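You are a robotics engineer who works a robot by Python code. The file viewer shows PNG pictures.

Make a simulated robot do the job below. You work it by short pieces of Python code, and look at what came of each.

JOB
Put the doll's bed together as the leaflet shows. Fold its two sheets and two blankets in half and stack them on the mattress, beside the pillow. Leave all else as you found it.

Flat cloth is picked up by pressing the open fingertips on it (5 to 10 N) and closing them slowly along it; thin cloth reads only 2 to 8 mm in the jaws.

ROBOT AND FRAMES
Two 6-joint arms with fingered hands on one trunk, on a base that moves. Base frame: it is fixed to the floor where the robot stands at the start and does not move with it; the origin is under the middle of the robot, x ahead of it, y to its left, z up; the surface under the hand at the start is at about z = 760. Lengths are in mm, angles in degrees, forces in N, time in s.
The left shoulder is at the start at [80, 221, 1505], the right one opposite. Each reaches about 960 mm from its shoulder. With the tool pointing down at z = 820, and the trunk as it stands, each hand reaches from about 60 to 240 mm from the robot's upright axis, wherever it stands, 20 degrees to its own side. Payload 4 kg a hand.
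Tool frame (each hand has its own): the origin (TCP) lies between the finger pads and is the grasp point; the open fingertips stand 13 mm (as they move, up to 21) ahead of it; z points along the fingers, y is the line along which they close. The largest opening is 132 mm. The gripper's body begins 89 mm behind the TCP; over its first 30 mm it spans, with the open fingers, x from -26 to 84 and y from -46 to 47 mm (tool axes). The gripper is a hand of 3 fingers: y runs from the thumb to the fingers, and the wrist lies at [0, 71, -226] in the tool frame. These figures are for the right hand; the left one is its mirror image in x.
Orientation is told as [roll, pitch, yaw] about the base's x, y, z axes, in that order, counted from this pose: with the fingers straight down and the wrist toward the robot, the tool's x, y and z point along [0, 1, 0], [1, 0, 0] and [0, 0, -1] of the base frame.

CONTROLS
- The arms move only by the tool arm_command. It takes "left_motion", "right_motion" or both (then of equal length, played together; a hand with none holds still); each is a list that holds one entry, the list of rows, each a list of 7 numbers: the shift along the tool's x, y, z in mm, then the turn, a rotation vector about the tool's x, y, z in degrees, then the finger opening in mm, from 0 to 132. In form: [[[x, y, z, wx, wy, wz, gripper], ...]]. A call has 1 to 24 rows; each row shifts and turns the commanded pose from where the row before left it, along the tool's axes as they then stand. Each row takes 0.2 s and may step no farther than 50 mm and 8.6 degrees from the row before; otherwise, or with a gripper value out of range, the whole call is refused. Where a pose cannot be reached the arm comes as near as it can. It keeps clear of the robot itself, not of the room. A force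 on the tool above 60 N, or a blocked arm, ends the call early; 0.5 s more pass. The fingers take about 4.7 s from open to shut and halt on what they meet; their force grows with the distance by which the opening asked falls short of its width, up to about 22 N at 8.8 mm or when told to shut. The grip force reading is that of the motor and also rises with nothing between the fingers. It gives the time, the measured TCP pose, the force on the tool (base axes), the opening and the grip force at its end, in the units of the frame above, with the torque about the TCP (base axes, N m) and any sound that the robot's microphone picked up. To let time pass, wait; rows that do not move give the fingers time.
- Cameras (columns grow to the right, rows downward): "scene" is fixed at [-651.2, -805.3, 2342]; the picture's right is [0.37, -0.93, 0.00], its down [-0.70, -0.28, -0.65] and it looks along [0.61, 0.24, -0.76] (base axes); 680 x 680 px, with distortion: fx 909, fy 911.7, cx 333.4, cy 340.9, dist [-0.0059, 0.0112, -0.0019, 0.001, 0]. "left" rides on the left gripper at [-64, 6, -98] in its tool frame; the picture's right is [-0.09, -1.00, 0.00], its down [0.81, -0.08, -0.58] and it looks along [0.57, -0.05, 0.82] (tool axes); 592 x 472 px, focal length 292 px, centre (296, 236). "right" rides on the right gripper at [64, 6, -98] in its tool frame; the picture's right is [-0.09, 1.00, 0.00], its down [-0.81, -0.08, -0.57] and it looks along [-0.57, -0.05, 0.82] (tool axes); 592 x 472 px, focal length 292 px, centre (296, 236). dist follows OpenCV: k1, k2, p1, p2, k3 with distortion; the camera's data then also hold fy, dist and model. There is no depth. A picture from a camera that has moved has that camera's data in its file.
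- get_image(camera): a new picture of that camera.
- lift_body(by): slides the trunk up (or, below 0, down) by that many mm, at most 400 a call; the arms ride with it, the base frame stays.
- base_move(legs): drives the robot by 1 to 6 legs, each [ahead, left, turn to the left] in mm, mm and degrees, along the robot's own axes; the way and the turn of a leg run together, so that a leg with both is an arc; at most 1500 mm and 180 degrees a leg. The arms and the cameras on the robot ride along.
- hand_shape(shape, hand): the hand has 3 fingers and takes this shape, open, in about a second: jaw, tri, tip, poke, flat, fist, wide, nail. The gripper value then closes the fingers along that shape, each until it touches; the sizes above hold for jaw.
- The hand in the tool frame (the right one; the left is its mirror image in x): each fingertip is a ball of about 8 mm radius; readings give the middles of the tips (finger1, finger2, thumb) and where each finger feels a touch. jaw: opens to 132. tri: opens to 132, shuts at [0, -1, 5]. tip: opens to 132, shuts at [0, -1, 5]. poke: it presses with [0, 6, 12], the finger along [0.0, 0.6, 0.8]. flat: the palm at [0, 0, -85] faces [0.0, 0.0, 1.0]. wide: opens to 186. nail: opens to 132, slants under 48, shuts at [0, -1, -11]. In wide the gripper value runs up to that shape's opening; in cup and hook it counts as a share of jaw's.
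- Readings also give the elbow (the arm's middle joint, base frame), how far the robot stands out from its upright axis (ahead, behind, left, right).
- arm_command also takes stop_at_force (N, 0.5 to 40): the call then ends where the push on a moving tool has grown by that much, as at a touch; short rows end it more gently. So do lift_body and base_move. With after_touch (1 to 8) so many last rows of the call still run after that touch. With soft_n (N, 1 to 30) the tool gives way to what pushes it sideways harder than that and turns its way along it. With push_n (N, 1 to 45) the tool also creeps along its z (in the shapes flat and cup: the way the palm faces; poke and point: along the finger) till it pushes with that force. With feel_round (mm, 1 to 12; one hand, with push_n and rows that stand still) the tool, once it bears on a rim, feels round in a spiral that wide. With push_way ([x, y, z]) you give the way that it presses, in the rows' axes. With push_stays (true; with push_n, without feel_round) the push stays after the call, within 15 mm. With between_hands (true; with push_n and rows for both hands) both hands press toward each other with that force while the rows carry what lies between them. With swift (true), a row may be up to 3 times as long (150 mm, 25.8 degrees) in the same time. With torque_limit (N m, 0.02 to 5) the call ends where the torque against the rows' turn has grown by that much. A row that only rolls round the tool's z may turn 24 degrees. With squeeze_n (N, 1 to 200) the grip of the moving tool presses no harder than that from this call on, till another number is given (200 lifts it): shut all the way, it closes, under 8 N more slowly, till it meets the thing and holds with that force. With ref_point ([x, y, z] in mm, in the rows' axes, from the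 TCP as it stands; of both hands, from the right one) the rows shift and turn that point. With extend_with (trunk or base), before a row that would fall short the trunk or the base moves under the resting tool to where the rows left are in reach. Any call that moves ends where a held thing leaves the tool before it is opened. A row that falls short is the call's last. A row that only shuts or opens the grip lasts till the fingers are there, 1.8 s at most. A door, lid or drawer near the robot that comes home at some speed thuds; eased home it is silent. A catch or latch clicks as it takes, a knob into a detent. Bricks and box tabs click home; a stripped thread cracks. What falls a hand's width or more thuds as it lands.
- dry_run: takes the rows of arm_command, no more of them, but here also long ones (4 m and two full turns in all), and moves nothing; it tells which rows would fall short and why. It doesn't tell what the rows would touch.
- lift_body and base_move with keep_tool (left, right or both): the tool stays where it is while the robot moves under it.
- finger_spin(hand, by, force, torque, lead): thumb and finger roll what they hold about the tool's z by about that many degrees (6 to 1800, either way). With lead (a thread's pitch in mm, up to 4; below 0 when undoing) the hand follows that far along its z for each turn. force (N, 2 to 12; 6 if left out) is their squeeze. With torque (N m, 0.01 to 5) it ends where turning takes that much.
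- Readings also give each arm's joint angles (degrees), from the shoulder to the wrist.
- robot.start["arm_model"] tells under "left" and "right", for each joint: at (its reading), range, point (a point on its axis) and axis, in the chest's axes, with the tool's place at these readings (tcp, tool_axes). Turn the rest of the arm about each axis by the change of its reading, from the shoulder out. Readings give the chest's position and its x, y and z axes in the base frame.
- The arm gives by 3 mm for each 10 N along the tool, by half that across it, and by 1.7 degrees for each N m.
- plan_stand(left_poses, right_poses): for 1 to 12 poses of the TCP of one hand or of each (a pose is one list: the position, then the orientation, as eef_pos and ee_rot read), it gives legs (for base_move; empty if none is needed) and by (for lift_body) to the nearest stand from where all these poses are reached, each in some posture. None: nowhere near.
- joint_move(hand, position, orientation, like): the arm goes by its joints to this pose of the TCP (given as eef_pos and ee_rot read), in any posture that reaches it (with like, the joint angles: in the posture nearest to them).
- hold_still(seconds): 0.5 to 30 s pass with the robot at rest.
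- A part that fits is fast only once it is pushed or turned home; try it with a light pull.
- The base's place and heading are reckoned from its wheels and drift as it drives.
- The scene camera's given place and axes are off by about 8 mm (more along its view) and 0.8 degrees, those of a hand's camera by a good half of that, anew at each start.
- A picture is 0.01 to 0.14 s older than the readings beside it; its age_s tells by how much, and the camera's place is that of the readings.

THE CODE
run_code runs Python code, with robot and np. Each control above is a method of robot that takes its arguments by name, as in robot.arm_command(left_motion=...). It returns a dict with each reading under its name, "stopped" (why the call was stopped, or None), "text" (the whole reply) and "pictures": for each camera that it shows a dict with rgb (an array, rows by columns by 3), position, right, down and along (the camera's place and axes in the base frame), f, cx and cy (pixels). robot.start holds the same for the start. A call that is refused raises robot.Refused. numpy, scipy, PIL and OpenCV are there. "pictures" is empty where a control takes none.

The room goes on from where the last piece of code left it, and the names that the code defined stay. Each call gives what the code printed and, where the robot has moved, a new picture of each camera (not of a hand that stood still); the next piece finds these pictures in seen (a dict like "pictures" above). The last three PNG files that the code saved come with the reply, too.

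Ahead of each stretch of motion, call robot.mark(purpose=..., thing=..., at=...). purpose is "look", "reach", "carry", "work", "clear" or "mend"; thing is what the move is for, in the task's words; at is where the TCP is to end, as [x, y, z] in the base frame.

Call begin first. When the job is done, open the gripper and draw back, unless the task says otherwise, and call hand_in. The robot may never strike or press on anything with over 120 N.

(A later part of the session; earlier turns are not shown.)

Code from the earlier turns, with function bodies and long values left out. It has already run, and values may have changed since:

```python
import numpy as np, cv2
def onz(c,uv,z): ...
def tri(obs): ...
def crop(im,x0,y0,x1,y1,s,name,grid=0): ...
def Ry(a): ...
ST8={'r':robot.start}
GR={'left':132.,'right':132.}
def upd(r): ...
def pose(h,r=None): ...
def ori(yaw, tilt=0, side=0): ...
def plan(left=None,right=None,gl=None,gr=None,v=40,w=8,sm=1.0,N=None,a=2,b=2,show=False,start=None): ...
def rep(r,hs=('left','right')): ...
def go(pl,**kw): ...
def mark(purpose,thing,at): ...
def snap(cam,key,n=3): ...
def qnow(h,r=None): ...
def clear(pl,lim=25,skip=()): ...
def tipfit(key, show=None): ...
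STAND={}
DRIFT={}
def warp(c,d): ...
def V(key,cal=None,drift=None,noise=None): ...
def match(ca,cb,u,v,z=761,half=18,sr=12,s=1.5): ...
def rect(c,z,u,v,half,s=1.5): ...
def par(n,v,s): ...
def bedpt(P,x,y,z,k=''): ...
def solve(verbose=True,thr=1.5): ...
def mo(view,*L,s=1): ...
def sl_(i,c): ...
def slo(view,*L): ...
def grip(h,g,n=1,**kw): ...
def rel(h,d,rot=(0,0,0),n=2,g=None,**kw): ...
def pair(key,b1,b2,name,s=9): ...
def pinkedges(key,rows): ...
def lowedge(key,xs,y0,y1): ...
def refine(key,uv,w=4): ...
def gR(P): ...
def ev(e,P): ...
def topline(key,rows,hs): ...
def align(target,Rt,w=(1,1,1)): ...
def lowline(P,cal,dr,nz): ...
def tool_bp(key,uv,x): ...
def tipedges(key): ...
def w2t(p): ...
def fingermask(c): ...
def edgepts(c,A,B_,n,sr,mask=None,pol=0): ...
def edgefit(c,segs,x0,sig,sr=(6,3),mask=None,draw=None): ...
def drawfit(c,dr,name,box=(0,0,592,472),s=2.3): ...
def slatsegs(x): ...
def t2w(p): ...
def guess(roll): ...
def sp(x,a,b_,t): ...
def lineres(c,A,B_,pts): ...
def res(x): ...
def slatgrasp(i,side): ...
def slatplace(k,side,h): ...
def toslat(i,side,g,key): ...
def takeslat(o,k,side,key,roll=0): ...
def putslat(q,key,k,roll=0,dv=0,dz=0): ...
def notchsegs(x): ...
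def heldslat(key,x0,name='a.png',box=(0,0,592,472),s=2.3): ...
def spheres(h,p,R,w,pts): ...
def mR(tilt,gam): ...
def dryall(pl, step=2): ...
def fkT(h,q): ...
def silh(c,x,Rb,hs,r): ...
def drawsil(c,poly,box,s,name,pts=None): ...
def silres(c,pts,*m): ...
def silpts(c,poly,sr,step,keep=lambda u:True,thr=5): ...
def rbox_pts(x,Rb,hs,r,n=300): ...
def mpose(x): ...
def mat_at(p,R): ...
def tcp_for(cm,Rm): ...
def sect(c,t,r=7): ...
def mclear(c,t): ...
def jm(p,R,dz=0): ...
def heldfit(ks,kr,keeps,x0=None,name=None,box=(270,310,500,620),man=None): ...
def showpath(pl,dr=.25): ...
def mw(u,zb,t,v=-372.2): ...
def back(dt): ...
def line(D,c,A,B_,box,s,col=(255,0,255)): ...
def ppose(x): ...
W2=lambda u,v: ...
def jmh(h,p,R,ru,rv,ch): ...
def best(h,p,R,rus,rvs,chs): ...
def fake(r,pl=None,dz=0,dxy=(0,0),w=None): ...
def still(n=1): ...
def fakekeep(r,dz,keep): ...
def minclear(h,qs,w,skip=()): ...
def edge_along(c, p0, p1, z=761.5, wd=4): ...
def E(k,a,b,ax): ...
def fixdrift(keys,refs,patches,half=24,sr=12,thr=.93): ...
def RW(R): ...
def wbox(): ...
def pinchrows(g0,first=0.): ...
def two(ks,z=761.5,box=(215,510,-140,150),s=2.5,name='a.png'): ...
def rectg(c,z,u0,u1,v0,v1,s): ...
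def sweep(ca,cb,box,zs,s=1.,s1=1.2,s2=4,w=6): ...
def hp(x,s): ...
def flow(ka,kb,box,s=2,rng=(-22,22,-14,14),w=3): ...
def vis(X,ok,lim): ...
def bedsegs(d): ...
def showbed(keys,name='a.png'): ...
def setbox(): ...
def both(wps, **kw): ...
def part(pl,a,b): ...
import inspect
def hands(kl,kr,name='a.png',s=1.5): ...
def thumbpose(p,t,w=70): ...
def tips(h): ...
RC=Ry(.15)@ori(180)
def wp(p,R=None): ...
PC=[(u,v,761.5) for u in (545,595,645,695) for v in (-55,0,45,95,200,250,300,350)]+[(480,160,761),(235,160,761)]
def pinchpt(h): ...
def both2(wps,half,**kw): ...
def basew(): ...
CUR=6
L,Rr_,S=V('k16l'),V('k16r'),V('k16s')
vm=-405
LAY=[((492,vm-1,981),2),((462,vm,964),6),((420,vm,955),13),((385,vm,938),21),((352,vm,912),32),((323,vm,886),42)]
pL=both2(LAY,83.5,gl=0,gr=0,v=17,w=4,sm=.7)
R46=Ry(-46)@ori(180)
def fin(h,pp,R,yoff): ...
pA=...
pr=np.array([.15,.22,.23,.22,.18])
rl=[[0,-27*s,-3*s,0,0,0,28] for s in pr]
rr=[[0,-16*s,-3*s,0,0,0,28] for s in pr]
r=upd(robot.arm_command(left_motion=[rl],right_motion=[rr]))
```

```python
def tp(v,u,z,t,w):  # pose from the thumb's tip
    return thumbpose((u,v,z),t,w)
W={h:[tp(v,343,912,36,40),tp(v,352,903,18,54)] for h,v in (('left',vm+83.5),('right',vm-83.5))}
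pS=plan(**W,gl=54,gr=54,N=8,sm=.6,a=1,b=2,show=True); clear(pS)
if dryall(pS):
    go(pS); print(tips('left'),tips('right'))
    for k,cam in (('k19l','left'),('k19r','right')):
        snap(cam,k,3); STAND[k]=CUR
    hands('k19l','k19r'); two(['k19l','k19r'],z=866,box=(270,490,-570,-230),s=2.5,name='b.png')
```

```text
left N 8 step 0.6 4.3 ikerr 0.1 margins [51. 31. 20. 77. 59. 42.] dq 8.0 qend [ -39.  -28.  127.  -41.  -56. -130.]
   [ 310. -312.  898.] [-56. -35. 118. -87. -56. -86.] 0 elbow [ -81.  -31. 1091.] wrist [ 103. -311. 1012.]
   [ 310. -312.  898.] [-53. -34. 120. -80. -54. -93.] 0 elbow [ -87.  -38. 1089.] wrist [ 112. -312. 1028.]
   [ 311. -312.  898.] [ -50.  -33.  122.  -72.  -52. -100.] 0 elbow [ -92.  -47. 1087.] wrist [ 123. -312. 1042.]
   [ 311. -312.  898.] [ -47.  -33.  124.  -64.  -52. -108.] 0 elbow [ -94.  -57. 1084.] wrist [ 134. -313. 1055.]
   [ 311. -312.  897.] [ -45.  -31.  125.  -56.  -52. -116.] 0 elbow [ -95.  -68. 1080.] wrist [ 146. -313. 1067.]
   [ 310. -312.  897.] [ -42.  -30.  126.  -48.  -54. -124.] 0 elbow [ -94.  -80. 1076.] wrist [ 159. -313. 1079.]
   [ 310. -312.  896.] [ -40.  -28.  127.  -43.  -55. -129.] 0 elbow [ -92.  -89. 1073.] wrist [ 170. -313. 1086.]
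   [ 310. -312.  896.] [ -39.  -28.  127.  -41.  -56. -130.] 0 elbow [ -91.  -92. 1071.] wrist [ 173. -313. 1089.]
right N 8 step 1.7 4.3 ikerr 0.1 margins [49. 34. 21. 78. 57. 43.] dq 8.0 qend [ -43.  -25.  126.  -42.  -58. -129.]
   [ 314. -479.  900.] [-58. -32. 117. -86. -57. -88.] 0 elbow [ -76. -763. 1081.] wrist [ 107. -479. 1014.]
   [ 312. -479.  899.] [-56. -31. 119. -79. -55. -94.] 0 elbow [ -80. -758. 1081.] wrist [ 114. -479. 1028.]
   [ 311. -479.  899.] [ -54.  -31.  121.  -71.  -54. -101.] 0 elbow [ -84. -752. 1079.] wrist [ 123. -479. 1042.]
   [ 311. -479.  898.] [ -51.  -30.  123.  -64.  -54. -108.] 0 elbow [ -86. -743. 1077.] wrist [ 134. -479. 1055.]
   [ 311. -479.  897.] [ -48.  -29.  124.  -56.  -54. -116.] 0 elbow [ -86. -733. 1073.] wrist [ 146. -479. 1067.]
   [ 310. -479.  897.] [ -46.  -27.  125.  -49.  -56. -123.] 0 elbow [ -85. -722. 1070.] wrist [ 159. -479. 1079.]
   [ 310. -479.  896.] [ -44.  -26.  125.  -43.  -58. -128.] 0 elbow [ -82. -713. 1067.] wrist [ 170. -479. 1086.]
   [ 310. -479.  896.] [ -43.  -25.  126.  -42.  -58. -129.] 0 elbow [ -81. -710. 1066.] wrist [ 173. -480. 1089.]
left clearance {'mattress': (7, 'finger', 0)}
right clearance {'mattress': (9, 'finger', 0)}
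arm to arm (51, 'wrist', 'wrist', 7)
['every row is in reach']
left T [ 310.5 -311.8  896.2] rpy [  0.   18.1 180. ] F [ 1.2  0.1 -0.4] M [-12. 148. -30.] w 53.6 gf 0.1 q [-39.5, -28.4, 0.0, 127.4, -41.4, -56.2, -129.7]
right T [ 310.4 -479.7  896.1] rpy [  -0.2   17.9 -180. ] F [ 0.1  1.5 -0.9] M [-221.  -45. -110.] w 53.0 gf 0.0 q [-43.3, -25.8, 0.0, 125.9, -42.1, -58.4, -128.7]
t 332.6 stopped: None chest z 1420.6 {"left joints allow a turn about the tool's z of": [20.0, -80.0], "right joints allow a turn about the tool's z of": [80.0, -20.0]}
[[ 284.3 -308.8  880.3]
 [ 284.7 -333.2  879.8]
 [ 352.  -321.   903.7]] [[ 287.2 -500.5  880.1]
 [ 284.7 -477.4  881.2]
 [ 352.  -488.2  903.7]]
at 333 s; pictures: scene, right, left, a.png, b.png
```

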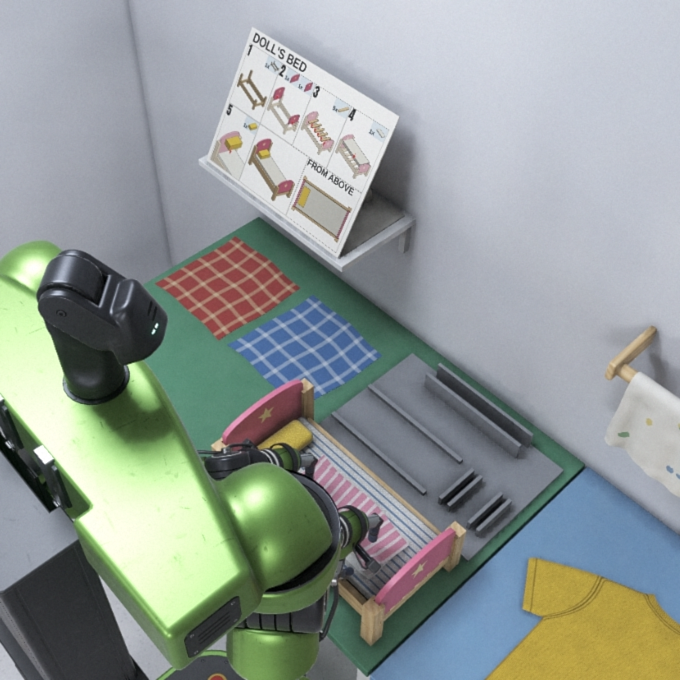

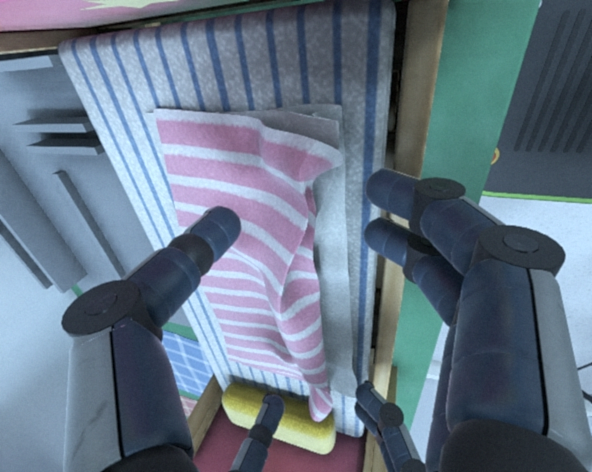

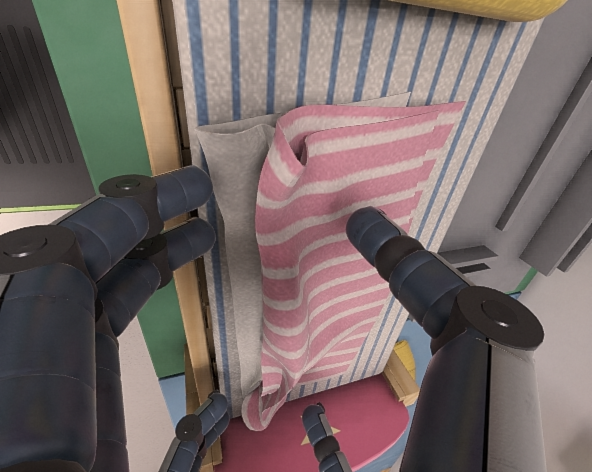

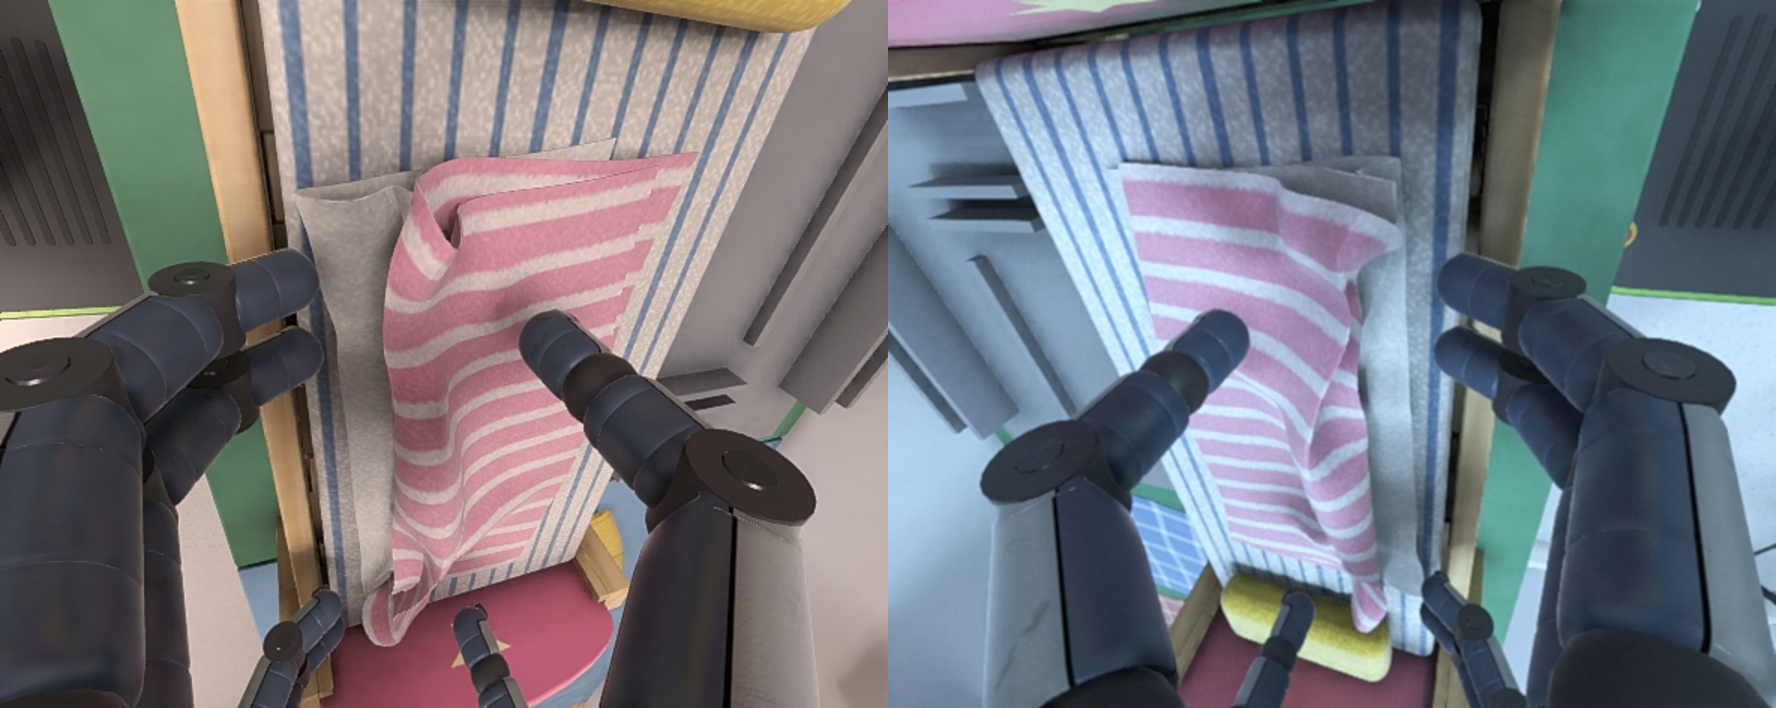

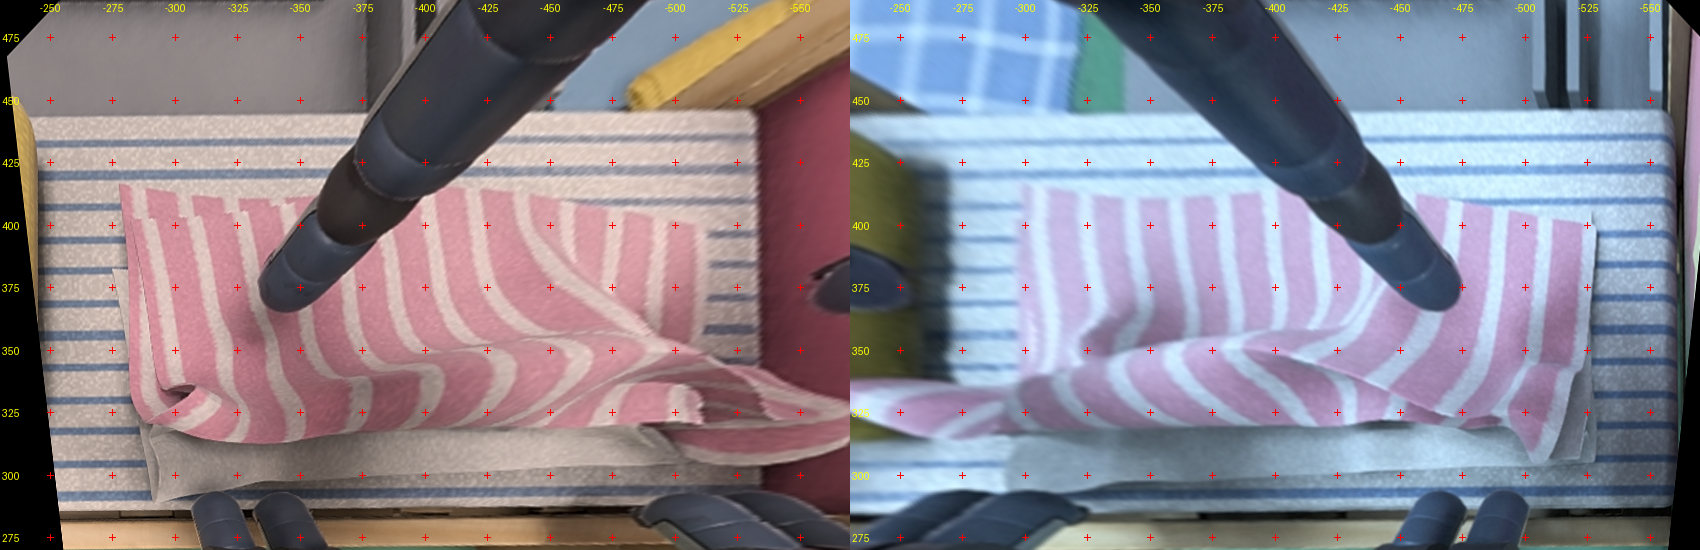

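```python
W={h:[tp(v,347,890,14,54),tp(v,326,883,10,54),tp(v,303,879,8,54)] for h,v in (('left',-314),('right',-486))}
pS=plan(**W,gl=54,gr=54,N=8,sm=.7,a=1,b=2); clear(pS)
if dryall(pS):
    mark('work','pink sheet',t2w(W['right'][-1][0])); go(pS); print(tips('left'),tips('right'))
    for k,cam in (('k20l','left'),('k20r','right')):
        snap(cam,k,3); STAND[k]=CUR
    hands('k20l','k20r'); two(['k20l','k20r'],z=866,box=(260,480,-570,-230),s=2.5,name='b.png')
```

```text
left N 8 step 10.0 2.0 ikerr 0.3 margins [ 67.  35.  18. 124.  52.  37.] dq 2.0 qend [ -40.  -31.  129.  -33.  -63. -133.]
right N 8 step 9.8 1.9 ikerr 0.2 margins [ 61.  39.  20. 123.  48.  40.] dq 2.0 qend [ -46.  -27.  127.  -35.  -67. -130.]
left clearance {'mattress': (13, 'finger', 1)}
right clearance {'mattress': (13, 'finger', 1)}
arm to arm (54, 'wrist', 'wrist', 0)
['every row is in reach']
left T [ 260.5 -306.   878.1] rpy [   0.     8.1 -180. ] F [ 1.8 -0.2 -0.2] M [ 33. 267.   0.] w 53.6 gf 0.0 q [-41.0, -30.9, 0.0, 129.3, -33.8, -63.2, -132.3]
right T [ 260.7 -476.6  878.8] rpy [  0.1   8.2 180. ] F [ 0.3  1.  -0.6] M [-175.   -2.  -60.] w 53.0 gf 0.1 q [-46.9, -27.1, 0.0, 127.2, -35.8, -67.0, -129.5]
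t 334.8 stopped: None chest z 1420.6 {"left joints allow a turn about the tool's z of": [20.0, -70.0], "right joints allow a turn about the tool's z of": [70.0, -30.0]}
[[ 231.9 -303.1  868. ]
 [ 232.3 -327.5  867.5]
 [ 302.8 -315.1  879.3]] [[ 235.2 -497.4  868. ]
 [ 233.  -474.3  869.4]
 [ 303.1 -485.2  880.3]]
at 335 s; pictures: scene, right, left, a.png, b.png
```

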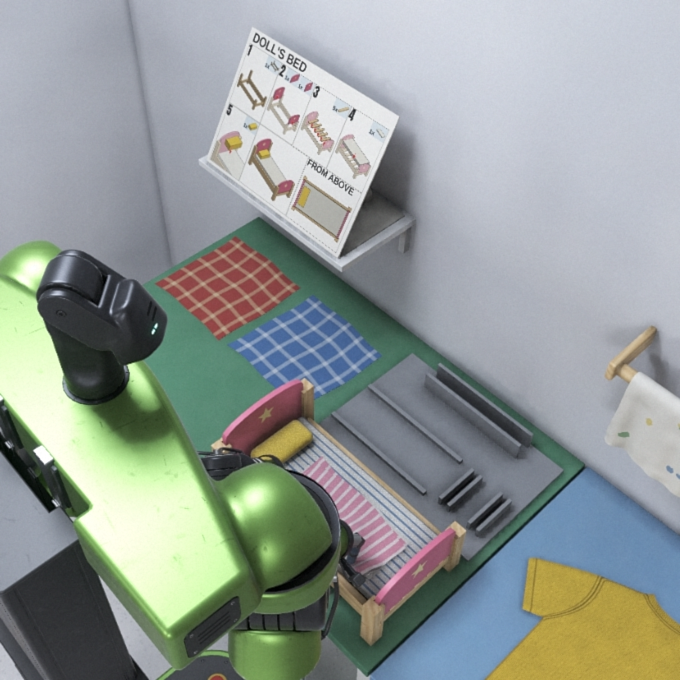

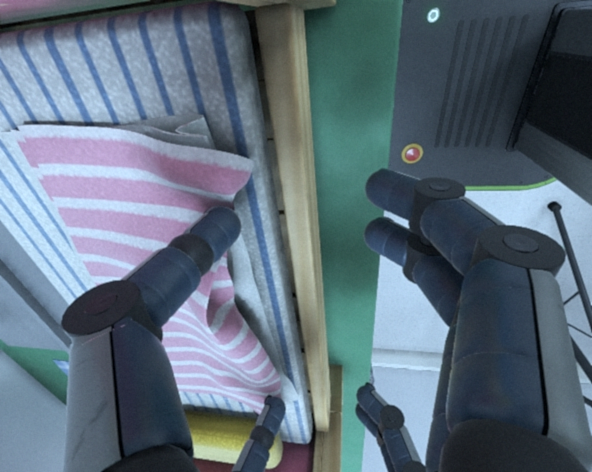

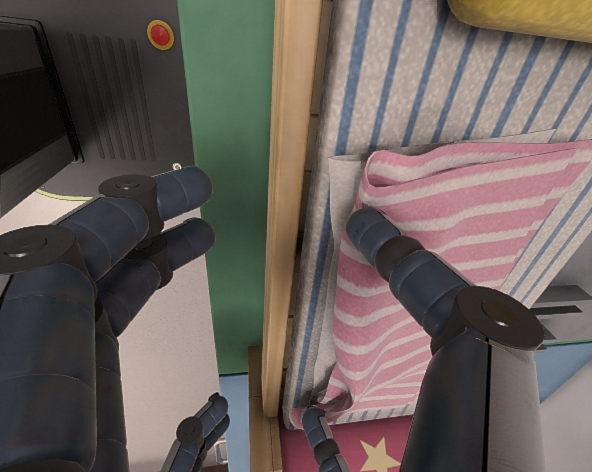

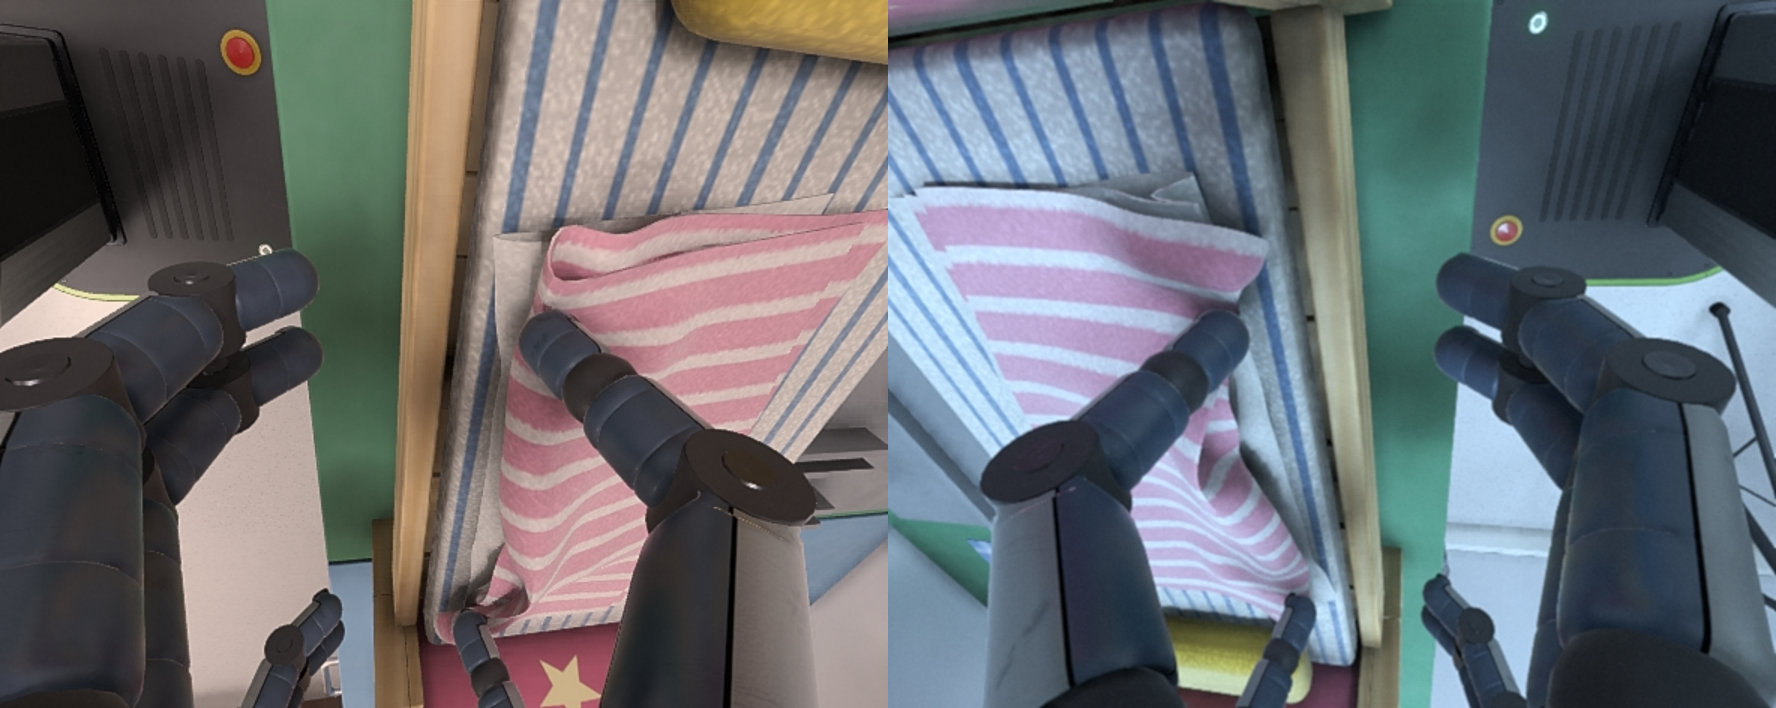

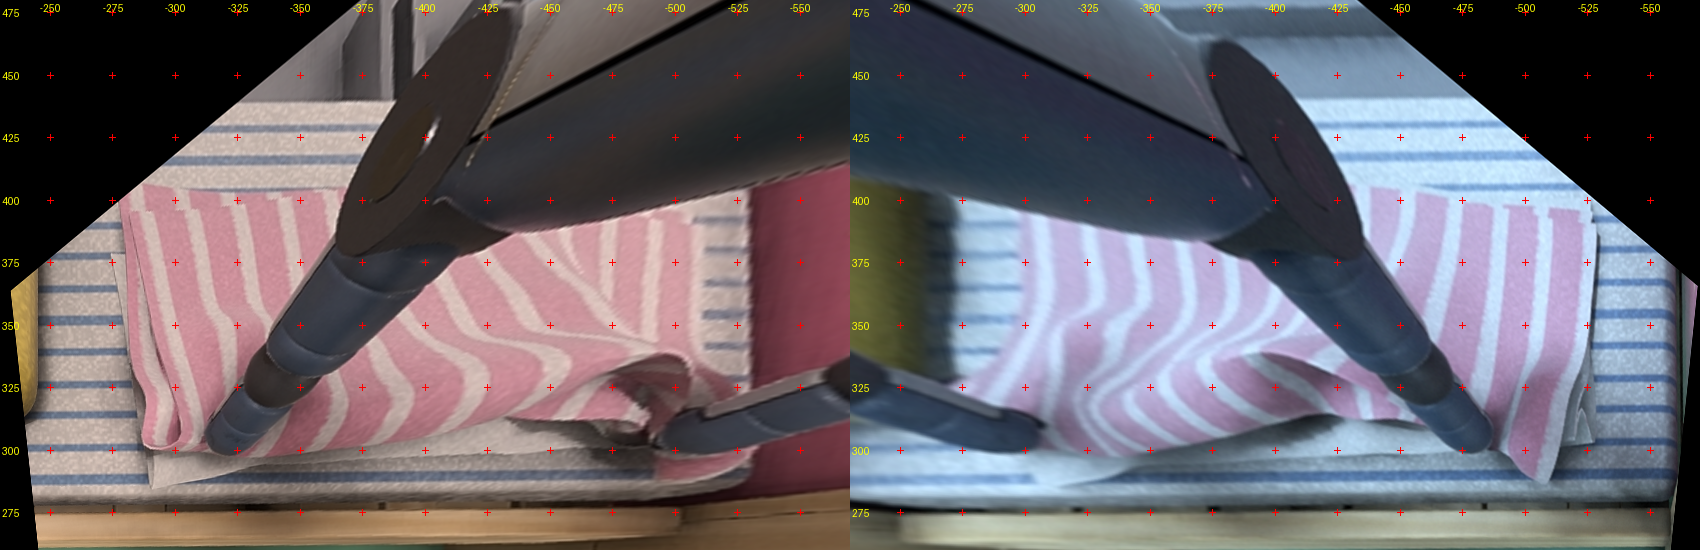

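```python
vb=basew()[1]; print(basew())
W={h:[wp((258,v0,897),Ry(-7)@ori(180)),wp((290,(v0+v1)/2,935),Ry(-4)@ori(180)),wp((370,v1,950),RC),wp((480,v1,935),RC),wp((578,v1,900),RC)] for h,v0,v1 in (('left',-315,vb+86),('right',-486,vb-86))}
pS=plan(**W,gl=60,gr=60,v=36,w=3,sm=.8,a=2,b=2,show=True); clear(pS); dryall(pS)
fk=ST8['r']
for nm,u,z in (('pick',635,775),('lift',610,880)):
    print(nm,jmh('left',np.array([u+6,89,z],float),RC,-55,3,1420),jmh('right',np.array([u-5,-83,z],float),RC,-55,3,1420))
```

```text
[ -55.2 -411.4    0. ]
left N 13 step 33.4 1.9 ikerr 0.2 margins [ 67.  36.  13. 132.  34.   8.] dq 7.0 qend [ -15.   19.   85.  -11.  -66. -164.]
   [ 261. -306.  885.] [ -40.  -30.  130.  -32.  -64. -134.] 0 elbow [ -99.  -82. 1077.] wrist [ 161. -306. 1099.]
   [ 267. -308.  905.] [ -38.  -28.  133.  -29.  -69. -139.] 0 elbow [ -92.  -93. 1072.] wrist [ 172. -308. 1122.]
   [ 285. -310.  926.] [ -35.  -23.  134.  -25.  -74. -146.] 0 elbow [ -74. -117. 1061.] wrist [ 198. -311. 1146.]
   [ 314. -313.  939.] [ -30.  -17.  132.  -21.  -78. -151.] 0 elbow [ -46. -144. 1051.] wrist [ 233. -313. 1161.]
   [ 346. -315.  945.] [ -27.  -11.  129.  -18.  -80. -155.] 0 elbow [ -14. -166. 1046.] wrist [ 271. -315. 1169.]
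   [ 379. -316.  946.] [ -24.   -6.  124.  -16.  -81. -158.] 0 elbow [  17. -183. 1044.] wrist [ 307. -316. 1172.]
   [ 412. -316.  943.] [ -22.   -2.  119.  -14.  -80. -160.] 0 elbow [  45. -194. 1045.] wrist [ 341. -316. 1169.]
   [ 445. -316.  939.] [ -20.    3.  113.  -13.  -78. -161.] 0 elbow [  71. -203. 1048.] wrist [ 374. -316. 1164.]
   [ 477. -316.  932.] [ -18.    7.  107.  -12.  -76. -162.] 0 elbow [  97. -210. 1053.] wrist [ 407. -316. 1158.]
   [ 509. -316.  922.] [ -17.   11.  100.  -12.  -73. -163.] 0 elbow [ 122. -216. 1060.] wrist [ 439. -316. 1148.]
   [ 540. -316.  911.] [ -16.   15.   93.  -11.  -69. -163.] 0 elbow [ 147. -221. 1069.] wrist [ 470. -316. 1137.]
   [ 564. -316.  903.] [ -15.   18.   87.  -11.  -67. -163.] 0 elbow [ 166. -225. 1077.] wrist [ 494. -316. 1129.]
   [ 572. -316.  900.] [ -15.   19.   85.  -11.  -66. -164.] 0 elbow [ 173. -226. 1080.] wrist [ 502. -316. 1126.]
right N 13 step 33.3 1.9 ikerr 0.2 margins [ 61.  40.  15. 130.  34.   9.] dq 8.0 qend [ -16.   20.   83.  -11.  -65. -163.]
   [ 262. -477.  886.] [ -46.  -26.  128.  -34.  -68. -132.] 0 elbow [ -81. -719. 1068.] wrist [ 161. -477. 1100.]
   [ 267. -479.  905.] [ -43.  -25.  131.  -31.  -71. -137.] 0 elbow [ -78. -708. 1064.] wrist [ 172. -479. 1122.]
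   [ 286. -482.  927.] [ -38.  -21.  132.  -26.  -75. -144.] 0 elbow [ -65. -685. 1057.] wrist [ 198. -482. 1146.]
   [ 314. -485.  939.] [ -33.  -16.  131.  -22.  -78. -150.] 0 elbow [ -41. -659. 1049.] wrist [ 233. -485. 1161.]
   [ 346. -487.  945.] [ -29.  -10.  127.  -18.  -81. -155.] 0 elbow [ -12. -638. 1045.] wrist [ 271. -487. 1169.]
   [ 379. -488.  946.] [ -26.   -5.  123.  -16.  -81. -158.] 0 elbow [  18. -623. 1044.] wrist [ 308. -488. 1172.]
   [ 412. -488.  943.] [ -23.   -0.  118.  -14.  -80. -160.] 0 elbow [  45. -612. 1046.] wrist [ 342. -488. 1169.]
   [ 445. -488.  938.] [ -21.    4.  112.  -13.  -78. -161.] 0 elbow [  71. -603. 1049.] wrist [ 375. -488. 1164.]
   [ 477. -488.  932.] [ -20.    8.  106.  -12.  -76. -162.] 0 elbow [  97. -596. 1055.] wrist [ 407. -488. 1158.]
   [ 509. -488.  922.] [ -19.   12.   99.  -12.  -73. -163.] 0 elbow [ 122. -590. 1062.] wrist [ 439. -488. 1148.]
   [ 540. -488.  911.] [ -17.   16.   91.  -11.  -69. -163.] 0 elbow [ 147. -585. 1071.] wrist [ 470. -488. 1137.]
   [ 564. -488.  903.] [ -17.   19.   85.  -11.  -66. -163.] 0 elbow [ 166. -581. 1080.] wrist [ 494. -488. 1129.]
   [ 572. -488.  900.] [ -16.   20.   83.  -11.  -65. -163.] 0 elbow [ 173. -580. 1083.] wrist [ 502. -488. 1126.]
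left clearance {'mattress': (22, 'finger', 0)}
right clearance {'mattress': (22, 'finger', 0)}
arm to arm (54, 'wrist', 'wrist', 0)
['every row is in reach']
Traceback (most recent call last):
  File "code198", line 6, in <module>
    print(nm,jmh('left',np.array([u+6,89,z],float),RC,-55,3,1420),jmh('right',np.array([u-5,-83,z],float),RC,-55,3,1420))
             ~~~^^^^^^^^^^^^^^^^^^^^^^^^^^^^^^^^^^^^^^^^^^^^^^^^^
  File "code101", line 9, in jmh
    o=ikall(h,np.array(p,float)-[ru+4,rv-2,ch],R); o=[x for x in o if x[1][4]<0] or o
TypeError: 'dict' object is not callable
at 335 s; pictures: scene
```

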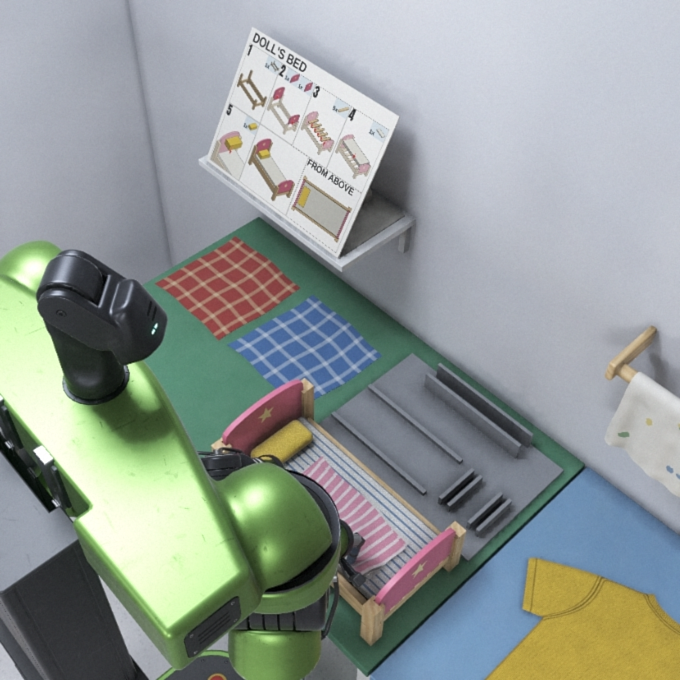

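```python
import linecache,gc,types
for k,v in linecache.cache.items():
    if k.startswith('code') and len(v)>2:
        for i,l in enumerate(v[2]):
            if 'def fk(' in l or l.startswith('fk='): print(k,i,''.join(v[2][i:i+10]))
print([ (o.__name__,o.__code__.co_filename) for o in gc.get_objects() if isinstance(o,types.FunctionType) and o.__name__ in('fk','fkT')])
users=[n for n,o in list(globals().items()) if isinstance(o,types.FunctionType) and ('fk' in o.__code__.co_names or any('fk' in getattr(c,'co_names',()) for c in o.__code__.co_consts))]
print(users)
import dis
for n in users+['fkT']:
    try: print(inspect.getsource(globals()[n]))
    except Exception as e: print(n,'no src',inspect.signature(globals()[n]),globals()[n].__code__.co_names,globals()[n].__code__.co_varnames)
```

```text
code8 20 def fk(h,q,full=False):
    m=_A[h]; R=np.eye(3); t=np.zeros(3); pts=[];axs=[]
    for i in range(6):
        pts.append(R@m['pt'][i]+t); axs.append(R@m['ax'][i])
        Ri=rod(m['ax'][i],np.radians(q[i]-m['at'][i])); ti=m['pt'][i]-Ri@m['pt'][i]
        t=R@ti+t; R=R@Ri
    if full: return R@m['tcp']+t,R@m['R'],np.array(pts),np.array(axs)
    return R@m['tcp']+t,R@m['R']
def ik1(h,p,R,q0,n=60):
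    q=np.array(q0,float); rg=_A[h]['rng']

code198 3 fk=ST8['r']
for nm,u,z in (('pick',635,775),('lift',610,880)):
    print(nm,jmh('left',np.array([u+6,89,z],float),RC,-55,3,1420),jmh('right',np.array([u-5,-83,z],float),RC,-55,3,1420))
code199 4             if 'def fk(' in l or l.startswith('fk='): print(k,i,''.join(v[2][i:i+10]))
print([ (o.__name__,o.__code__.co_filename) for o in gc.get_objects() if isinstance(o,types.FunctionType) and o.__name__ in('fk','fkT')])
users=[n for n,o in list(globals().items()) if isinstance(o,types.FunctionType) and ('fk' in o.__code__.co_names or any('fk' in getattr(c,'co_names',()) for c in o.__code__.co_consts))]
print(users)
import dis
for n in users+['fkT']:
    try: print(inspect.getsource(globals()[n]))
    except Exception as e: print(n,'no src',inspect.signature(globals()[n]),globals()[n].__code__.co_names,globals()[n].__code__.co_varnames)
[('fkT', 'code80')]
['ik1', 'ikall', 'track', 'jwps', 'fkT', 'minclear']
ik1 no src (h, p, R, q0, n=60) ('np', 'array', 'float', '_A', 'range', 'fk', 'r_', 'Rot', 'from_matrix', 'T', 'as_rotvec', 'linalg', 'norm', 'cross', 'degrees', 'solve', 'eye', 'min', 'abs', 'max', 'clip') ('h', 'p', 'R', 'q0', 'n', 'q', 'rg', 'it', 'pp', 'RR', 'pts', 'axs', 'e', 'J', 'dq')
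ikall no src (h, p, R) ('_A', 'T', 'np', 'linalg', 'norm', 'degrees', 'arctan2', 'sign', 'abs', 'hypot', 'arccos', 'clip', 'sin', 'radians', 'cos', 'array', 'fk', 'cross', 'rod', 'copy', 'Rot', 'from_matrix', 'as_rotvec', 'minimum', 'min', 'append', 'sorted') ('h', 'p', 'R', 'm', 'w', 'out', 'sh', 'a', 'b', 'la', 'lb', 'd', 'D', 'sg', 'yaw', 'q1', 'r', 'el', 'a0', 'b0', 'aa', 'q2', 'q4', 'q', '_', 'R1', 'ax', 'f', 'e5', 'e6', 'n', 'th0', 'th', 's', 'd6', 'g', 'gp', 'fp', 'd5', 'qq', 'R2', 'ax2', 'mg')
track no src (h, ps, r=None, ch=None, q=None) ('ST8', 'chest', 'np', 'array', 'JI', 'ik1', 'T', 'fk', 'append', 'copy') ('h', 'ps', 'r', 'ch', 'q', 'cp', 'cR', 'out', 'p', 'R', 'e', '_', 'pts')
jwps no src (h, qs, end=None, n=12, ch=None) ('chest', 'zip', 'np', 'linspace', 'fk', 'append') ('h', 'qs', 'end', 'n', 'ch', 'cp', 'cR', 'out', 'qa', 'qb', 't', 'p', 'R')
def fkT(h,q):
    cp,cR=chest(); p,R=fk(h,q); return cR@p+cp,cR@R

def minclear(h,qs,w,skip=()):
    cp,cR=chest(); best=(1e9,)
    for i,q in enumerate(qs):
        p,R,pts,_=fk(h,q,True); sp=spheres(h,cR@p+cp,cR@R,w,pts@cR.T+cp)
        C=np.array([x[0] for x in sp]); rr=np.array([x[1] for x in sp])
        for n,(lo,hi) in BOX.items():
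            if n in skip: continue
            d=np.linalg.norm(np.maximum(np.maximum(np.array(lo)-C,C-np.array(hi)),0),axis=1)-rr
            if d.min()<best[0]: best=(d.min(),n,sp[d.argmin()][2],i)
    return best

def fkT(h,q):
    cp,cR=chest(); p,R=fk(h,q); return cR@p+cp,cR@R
at 335 s; pictures: none, as the robot has not moved
```

```python
exec(''.join(linecache.cache['code8'][2][20:28]))
print(fkT('left',qnow('left'))[0],pose('left')[0])
for nm,u,z in (('pick',635,775),('lift',610,880)):
    print(nm,jmh('left',np.array([u+6,89,z],float),RC,-55,3,1420),jmh('right',np.array([u-5,-83,z],float),RC,-55,3,1420))
W={h:[wp((258,v0,897),Ry(-7)@ori(180)),wp((290,(v0+v1)/2,933),Ry(-4)@ori(180)),wp((360,v1,948),RC)] for h,v0,v1 in (('left',-315,vb+86),('right',-486,vb-86))}
pS=plan(**W,gl=60,gr=60,v=32,w=3,sm=.8,a=2,b=1)
mark('clear','pink sheet',(360,vb-86,948)); go(pS)
for k,cam in (('k21l','left'),('k21r','right')):
    snap(cam,k,3); STAND[k]=CUR
hands('k21l','k21r'); two(['k21l','k21r'],z=866,box=(260,480,-570,-230),s=2.5,name='b.png')
```

```text
[ 258.  -305.5  879. ] [ 260.5 -306.   878.1]
pick (15, [-14.0, 34.0, 39.0, -15.0, -36.0, -157.0]) (15, [-14.0, 32.0, 44.0, -15.0, -38.0, -157.0])
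lift (9, [-14.0, 25.0, 73.0, -11.0, -59.0, -163.0]) (9, [-15.0, 23.0, 75.0, -11.0, -60.0, -163.0])
left N 6 step 30.9 1.9 ikerr 0.1 margins [ 67.  36.  13. 132.  33.  16.] dq 6.0 qend [ -26.   -9.  127.  -17.  -82. -156.]
right N 6 step 30.8 1.9 ikerr 0.1 margins [ 61.  39.  15. 130.  33.  16.] dq 7.0 qend [ -27.   -8.  126.  -17.  -82. -156.]
left T [ 354.  -316.1  947.9] rpy [   0.    -0.3 -180. ] F [ 0.4  0.3 -0.3] M [-51.  65. -20.] w 59.5 gf 0.1 q [-26.1, -9.5, 0.0, 128.0, -16.9, -82.3, -156.4]
right T [ 354.  -488.9  948. ] rpy [ -0.2  -0.3 180. ] F [-0.3 -0.1 -0.5] M [ 11. -72.   0.] w 59.3 gf 0.1 q [-27.5, -8.6, 0.0, 127.1, -16.8, -82.2, -156.3]
t 336.6 stopped: None chest z 1420.7 {"left joints allow a turn about the tool's z of": [10.0, -60.0], "right joints allow a turn about the tool's z of": [60.0, -10.0]}
at 337 s; pictures: scene, right, left, a.png, b.png
```

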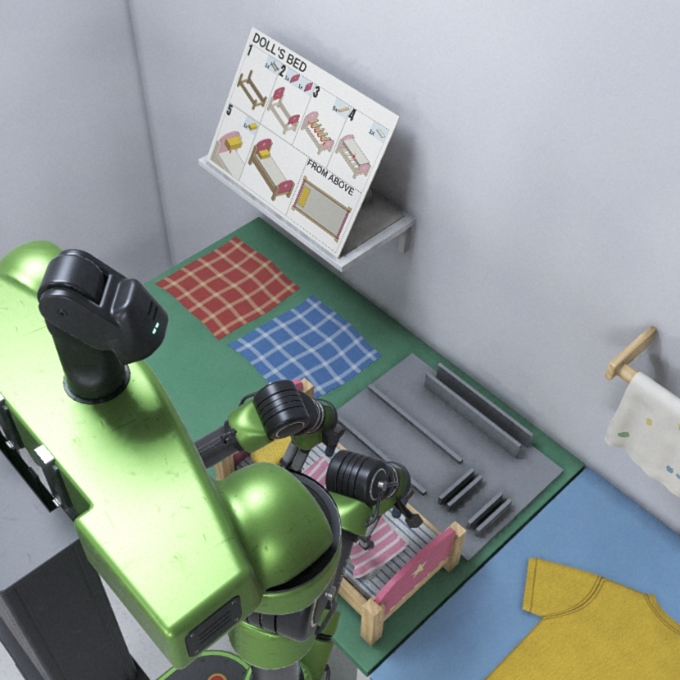

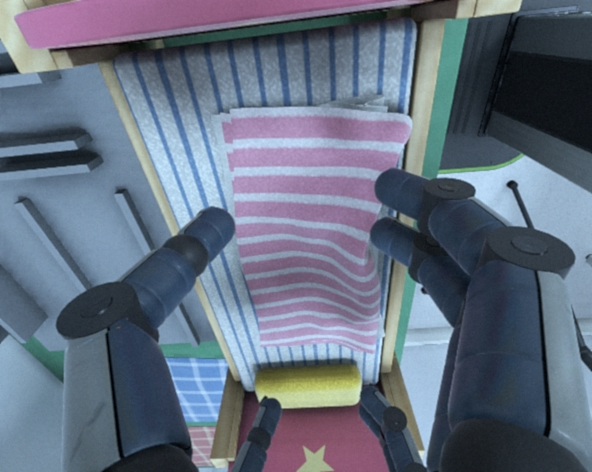

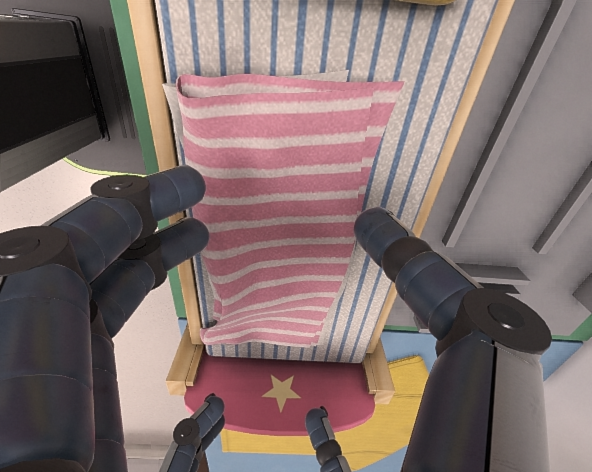

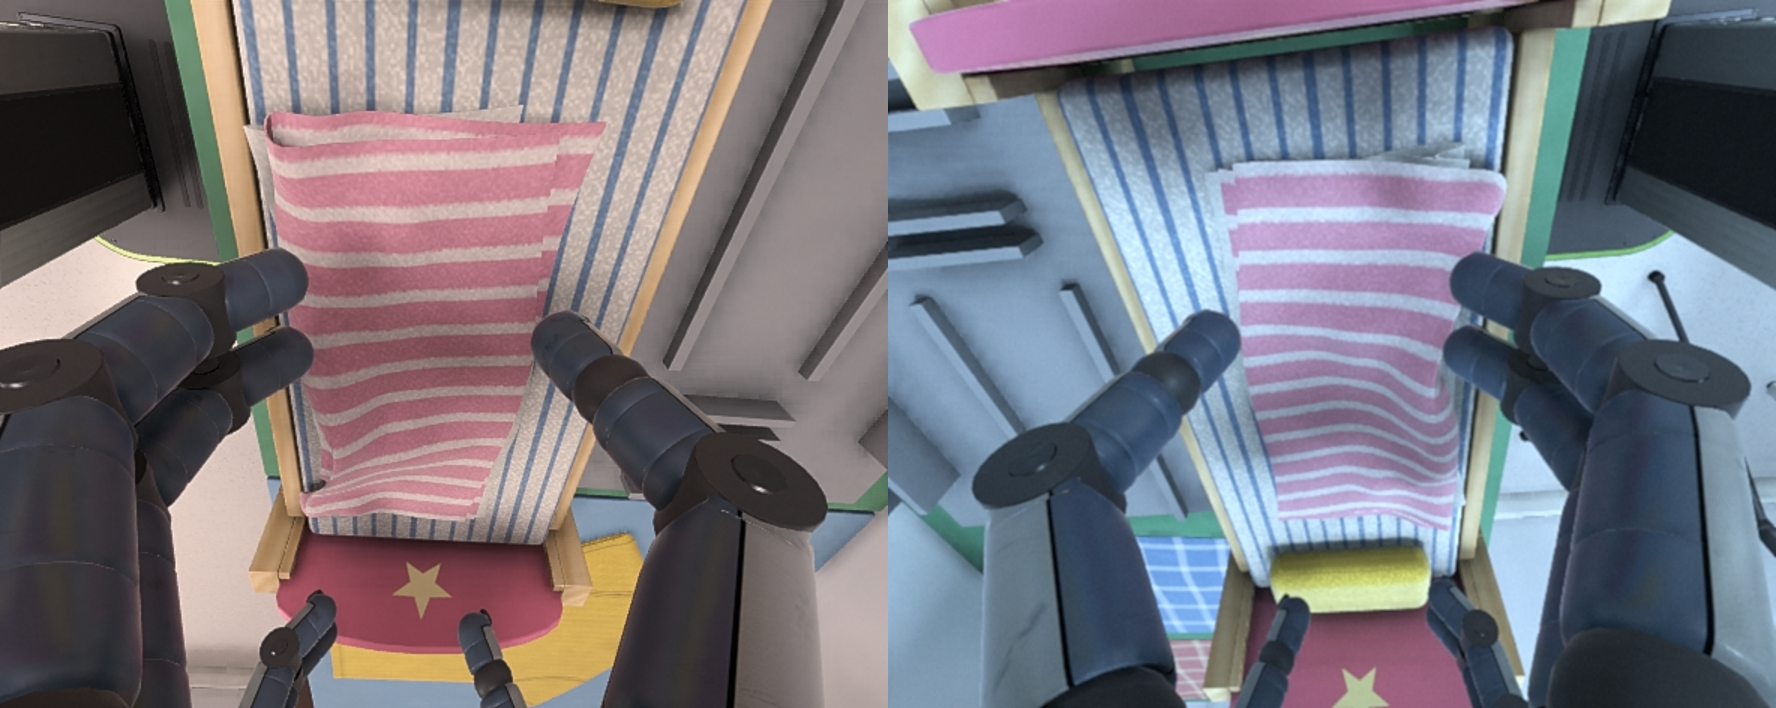

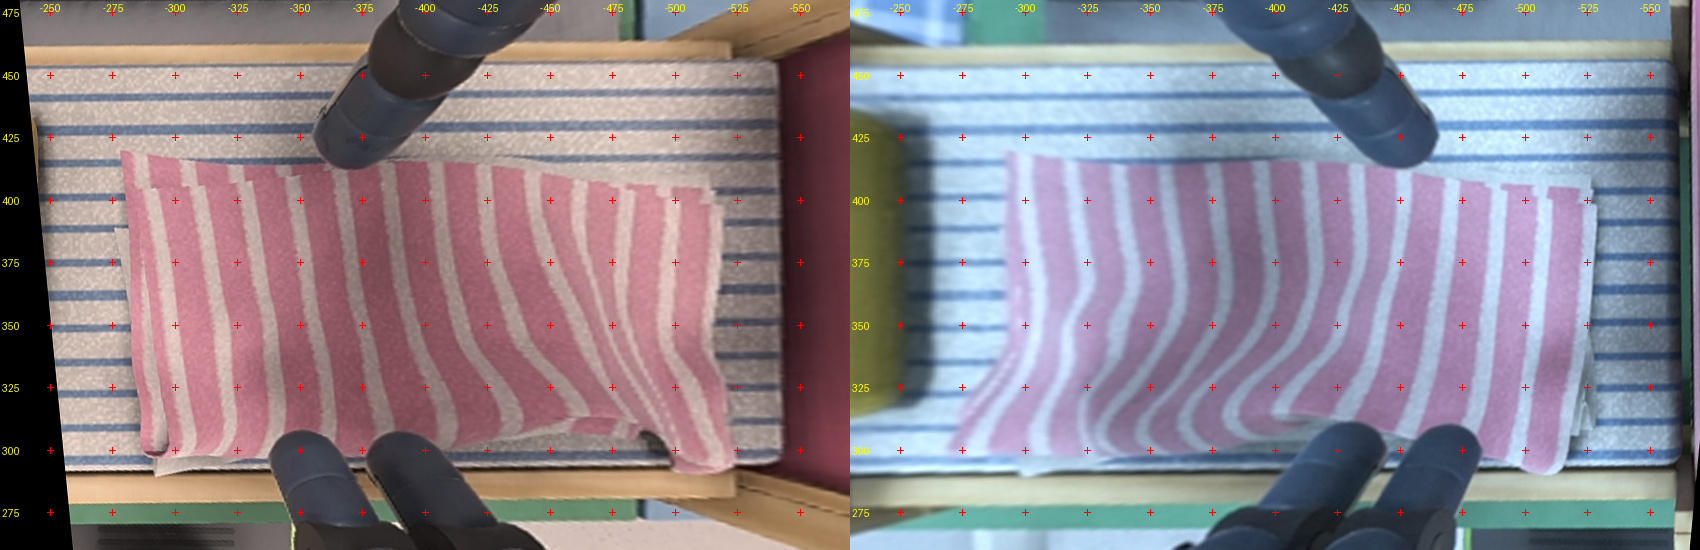

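```python
W={h:[wp((480,v1,940),RC),wp((580,v1,902),RC)] for h,v1 in (('left',vb+86),('right',vb-86))}
pS=plan(**W,gl=60,gr=60,v=40,w=3,sm=.8,a=1,b=2); clear(pS)
mark('reach','blue blanket',(580,-83,902)); go(pS)
r=upd(robot.base_move(legs=[[-2,418,0]])); rep(r,['left','right'])
CUR=7; DRIFT[7]=DRIFT[6]+[1.5,-9,0]
for k,cam in (('b0l','left'),('b0r','right'),('b0s','scene')):
    snap(cam,k,3); STAND[k]=CUR
print(r['robot x, y, heading'])
try: fixdrift(['b0l','b0r'],['S1','S0','sq1','k0l','k0r'],PC,sr=14)
except Exception as e: print(e)
setbox(); print(basew())
two(['b0l','b0r'],z=761.5,box=(480,790,-150,160),s=2.8,name='b.png')
for k in ('b0l','b0r'):
    print(k,[(v,E(k,(495,v),(530,v),0),E(k,(740,v),(775,v),0)) for v in (-105,-83,-40,3,45,89,110)])
    print('  sides',[(u,E(k,(u,-135),(u,-108),1),E(k,(u,115),(u,145),1)) for u in (540,600,635,670,730)])
```

```text
left N 8 step 34.9 0.0 ikerr 0.1 margins [ 83.  59.  22. 148.  33.   8.] dq 8.0 qend [ -15.   20.   84.  -11.  -66. -164.]
right N 8 step 34.9 0.1 ikerr 0.1 margins [ 81.  60.  23. 148.  33.   9.] dq 8.0 qend [ -16.   21.   83.  -11.  -65. -163.]
left clearance {}
right clearance {}
arm to arm (56, 'wrist', 'wrist', 6)
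left T [ 574.1 -315.4  901.4] rpy [   0.    -0.5 -180. ] F [ 0.3 -0.9  0.1] M [132.  49.  30.] w 59.5 gf 0.1 q [-14.6, 19.0, 0.0, 85.8, -10.7, -66.5, -163.7]
right T [ 574.1 -487.5  901.2] rpy [   0.1   -0.4 -179.7] F [-0.8  0.5 -1. ] M [-105. -157.  -10.] w 59.3 gf 0.1 q [-16.6, 20.1, 0.0, 84.2, -10.9, -65.9, -163.6]
t 338.7 stopped: None chest z 1420.6 {"left joints allow a turn about the tool's z of": [0.0, -110.0], "right joints allow a turn about the tool's z of": [110.0, 0.0]}
left T [577.2 106.  901.7] rpy [   0.2   -0.3 -179.9] F [ 0.7 -0.  -0.1] M [13. 93. 10.] w 59.5 gf 0.1 q [-14.7, 19.0, 0.0, 85.8, -10.8, -66.4, -163.5]
right T [577.4 -65.8 901.7] rpy [   0.3   -0.2 -179.6] F [-0.6  0.4 -0.5] M [ -27. -111.  -10.] w 59.3 gf 0.0 q [-16.5, 20.0, 0.0, 84.2, -10.8, -65.7, -163.7]
t 341.1 stopped: None chest z 1420.7 {}
[-45.3, 38.2, -24.8]
n 36 drift [6.06, -13.63, -0.07] resid [0.2, 0.3, 0.9, 0.7, 0.3, 0.2, 0.4, 0.5, 1.5, 0.5, 0.1, 0.6, 0.5, 0.1, 0.2, 0.4, 0.6, 0.4, 0.4, 0.6, 0.9, 0.5, 0.2, 0.1, 0.3, 0.3, 0.1, 1.7, 0.4, 1.2, 1.1, 0.7, 1.9, 0.5, 0.8, 0.6]
[-50.6   3.    0. ]
b0l [(-105, 526.2, 750.2), (-83, 505.2, 753.2), (-40, 511.5, 774.2), (3, 513.0, 751.0), (45, 513.5, 764.5), (89, 518.2, 749.0), (110, 516.8, 749.5)]
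  sides [(540, -111.5, 135.8), (600, -119.8, 132.8), (635, -109.0, 130.2), (670, -109.5, 126.0), (730, -122.5, 122.5)]
b0r [(-105, 526.2, 753.0), (-83, 505.5, 754.2), (-40, 512.2, 746.0), (3, 513.2, 741.0), (45, 515.5, 768.2), (89, 518.5, 770.8), (110, 517.2, 743.0)]
  sides [(540, -109.2, 137.2), (600, -117.8, 134.2), (635, -122.5, 131.0), (670, -123.2, 126.5), (730, -122.0, 123.2)]
at 341 s; pictures: scene, right, left, b.png
```

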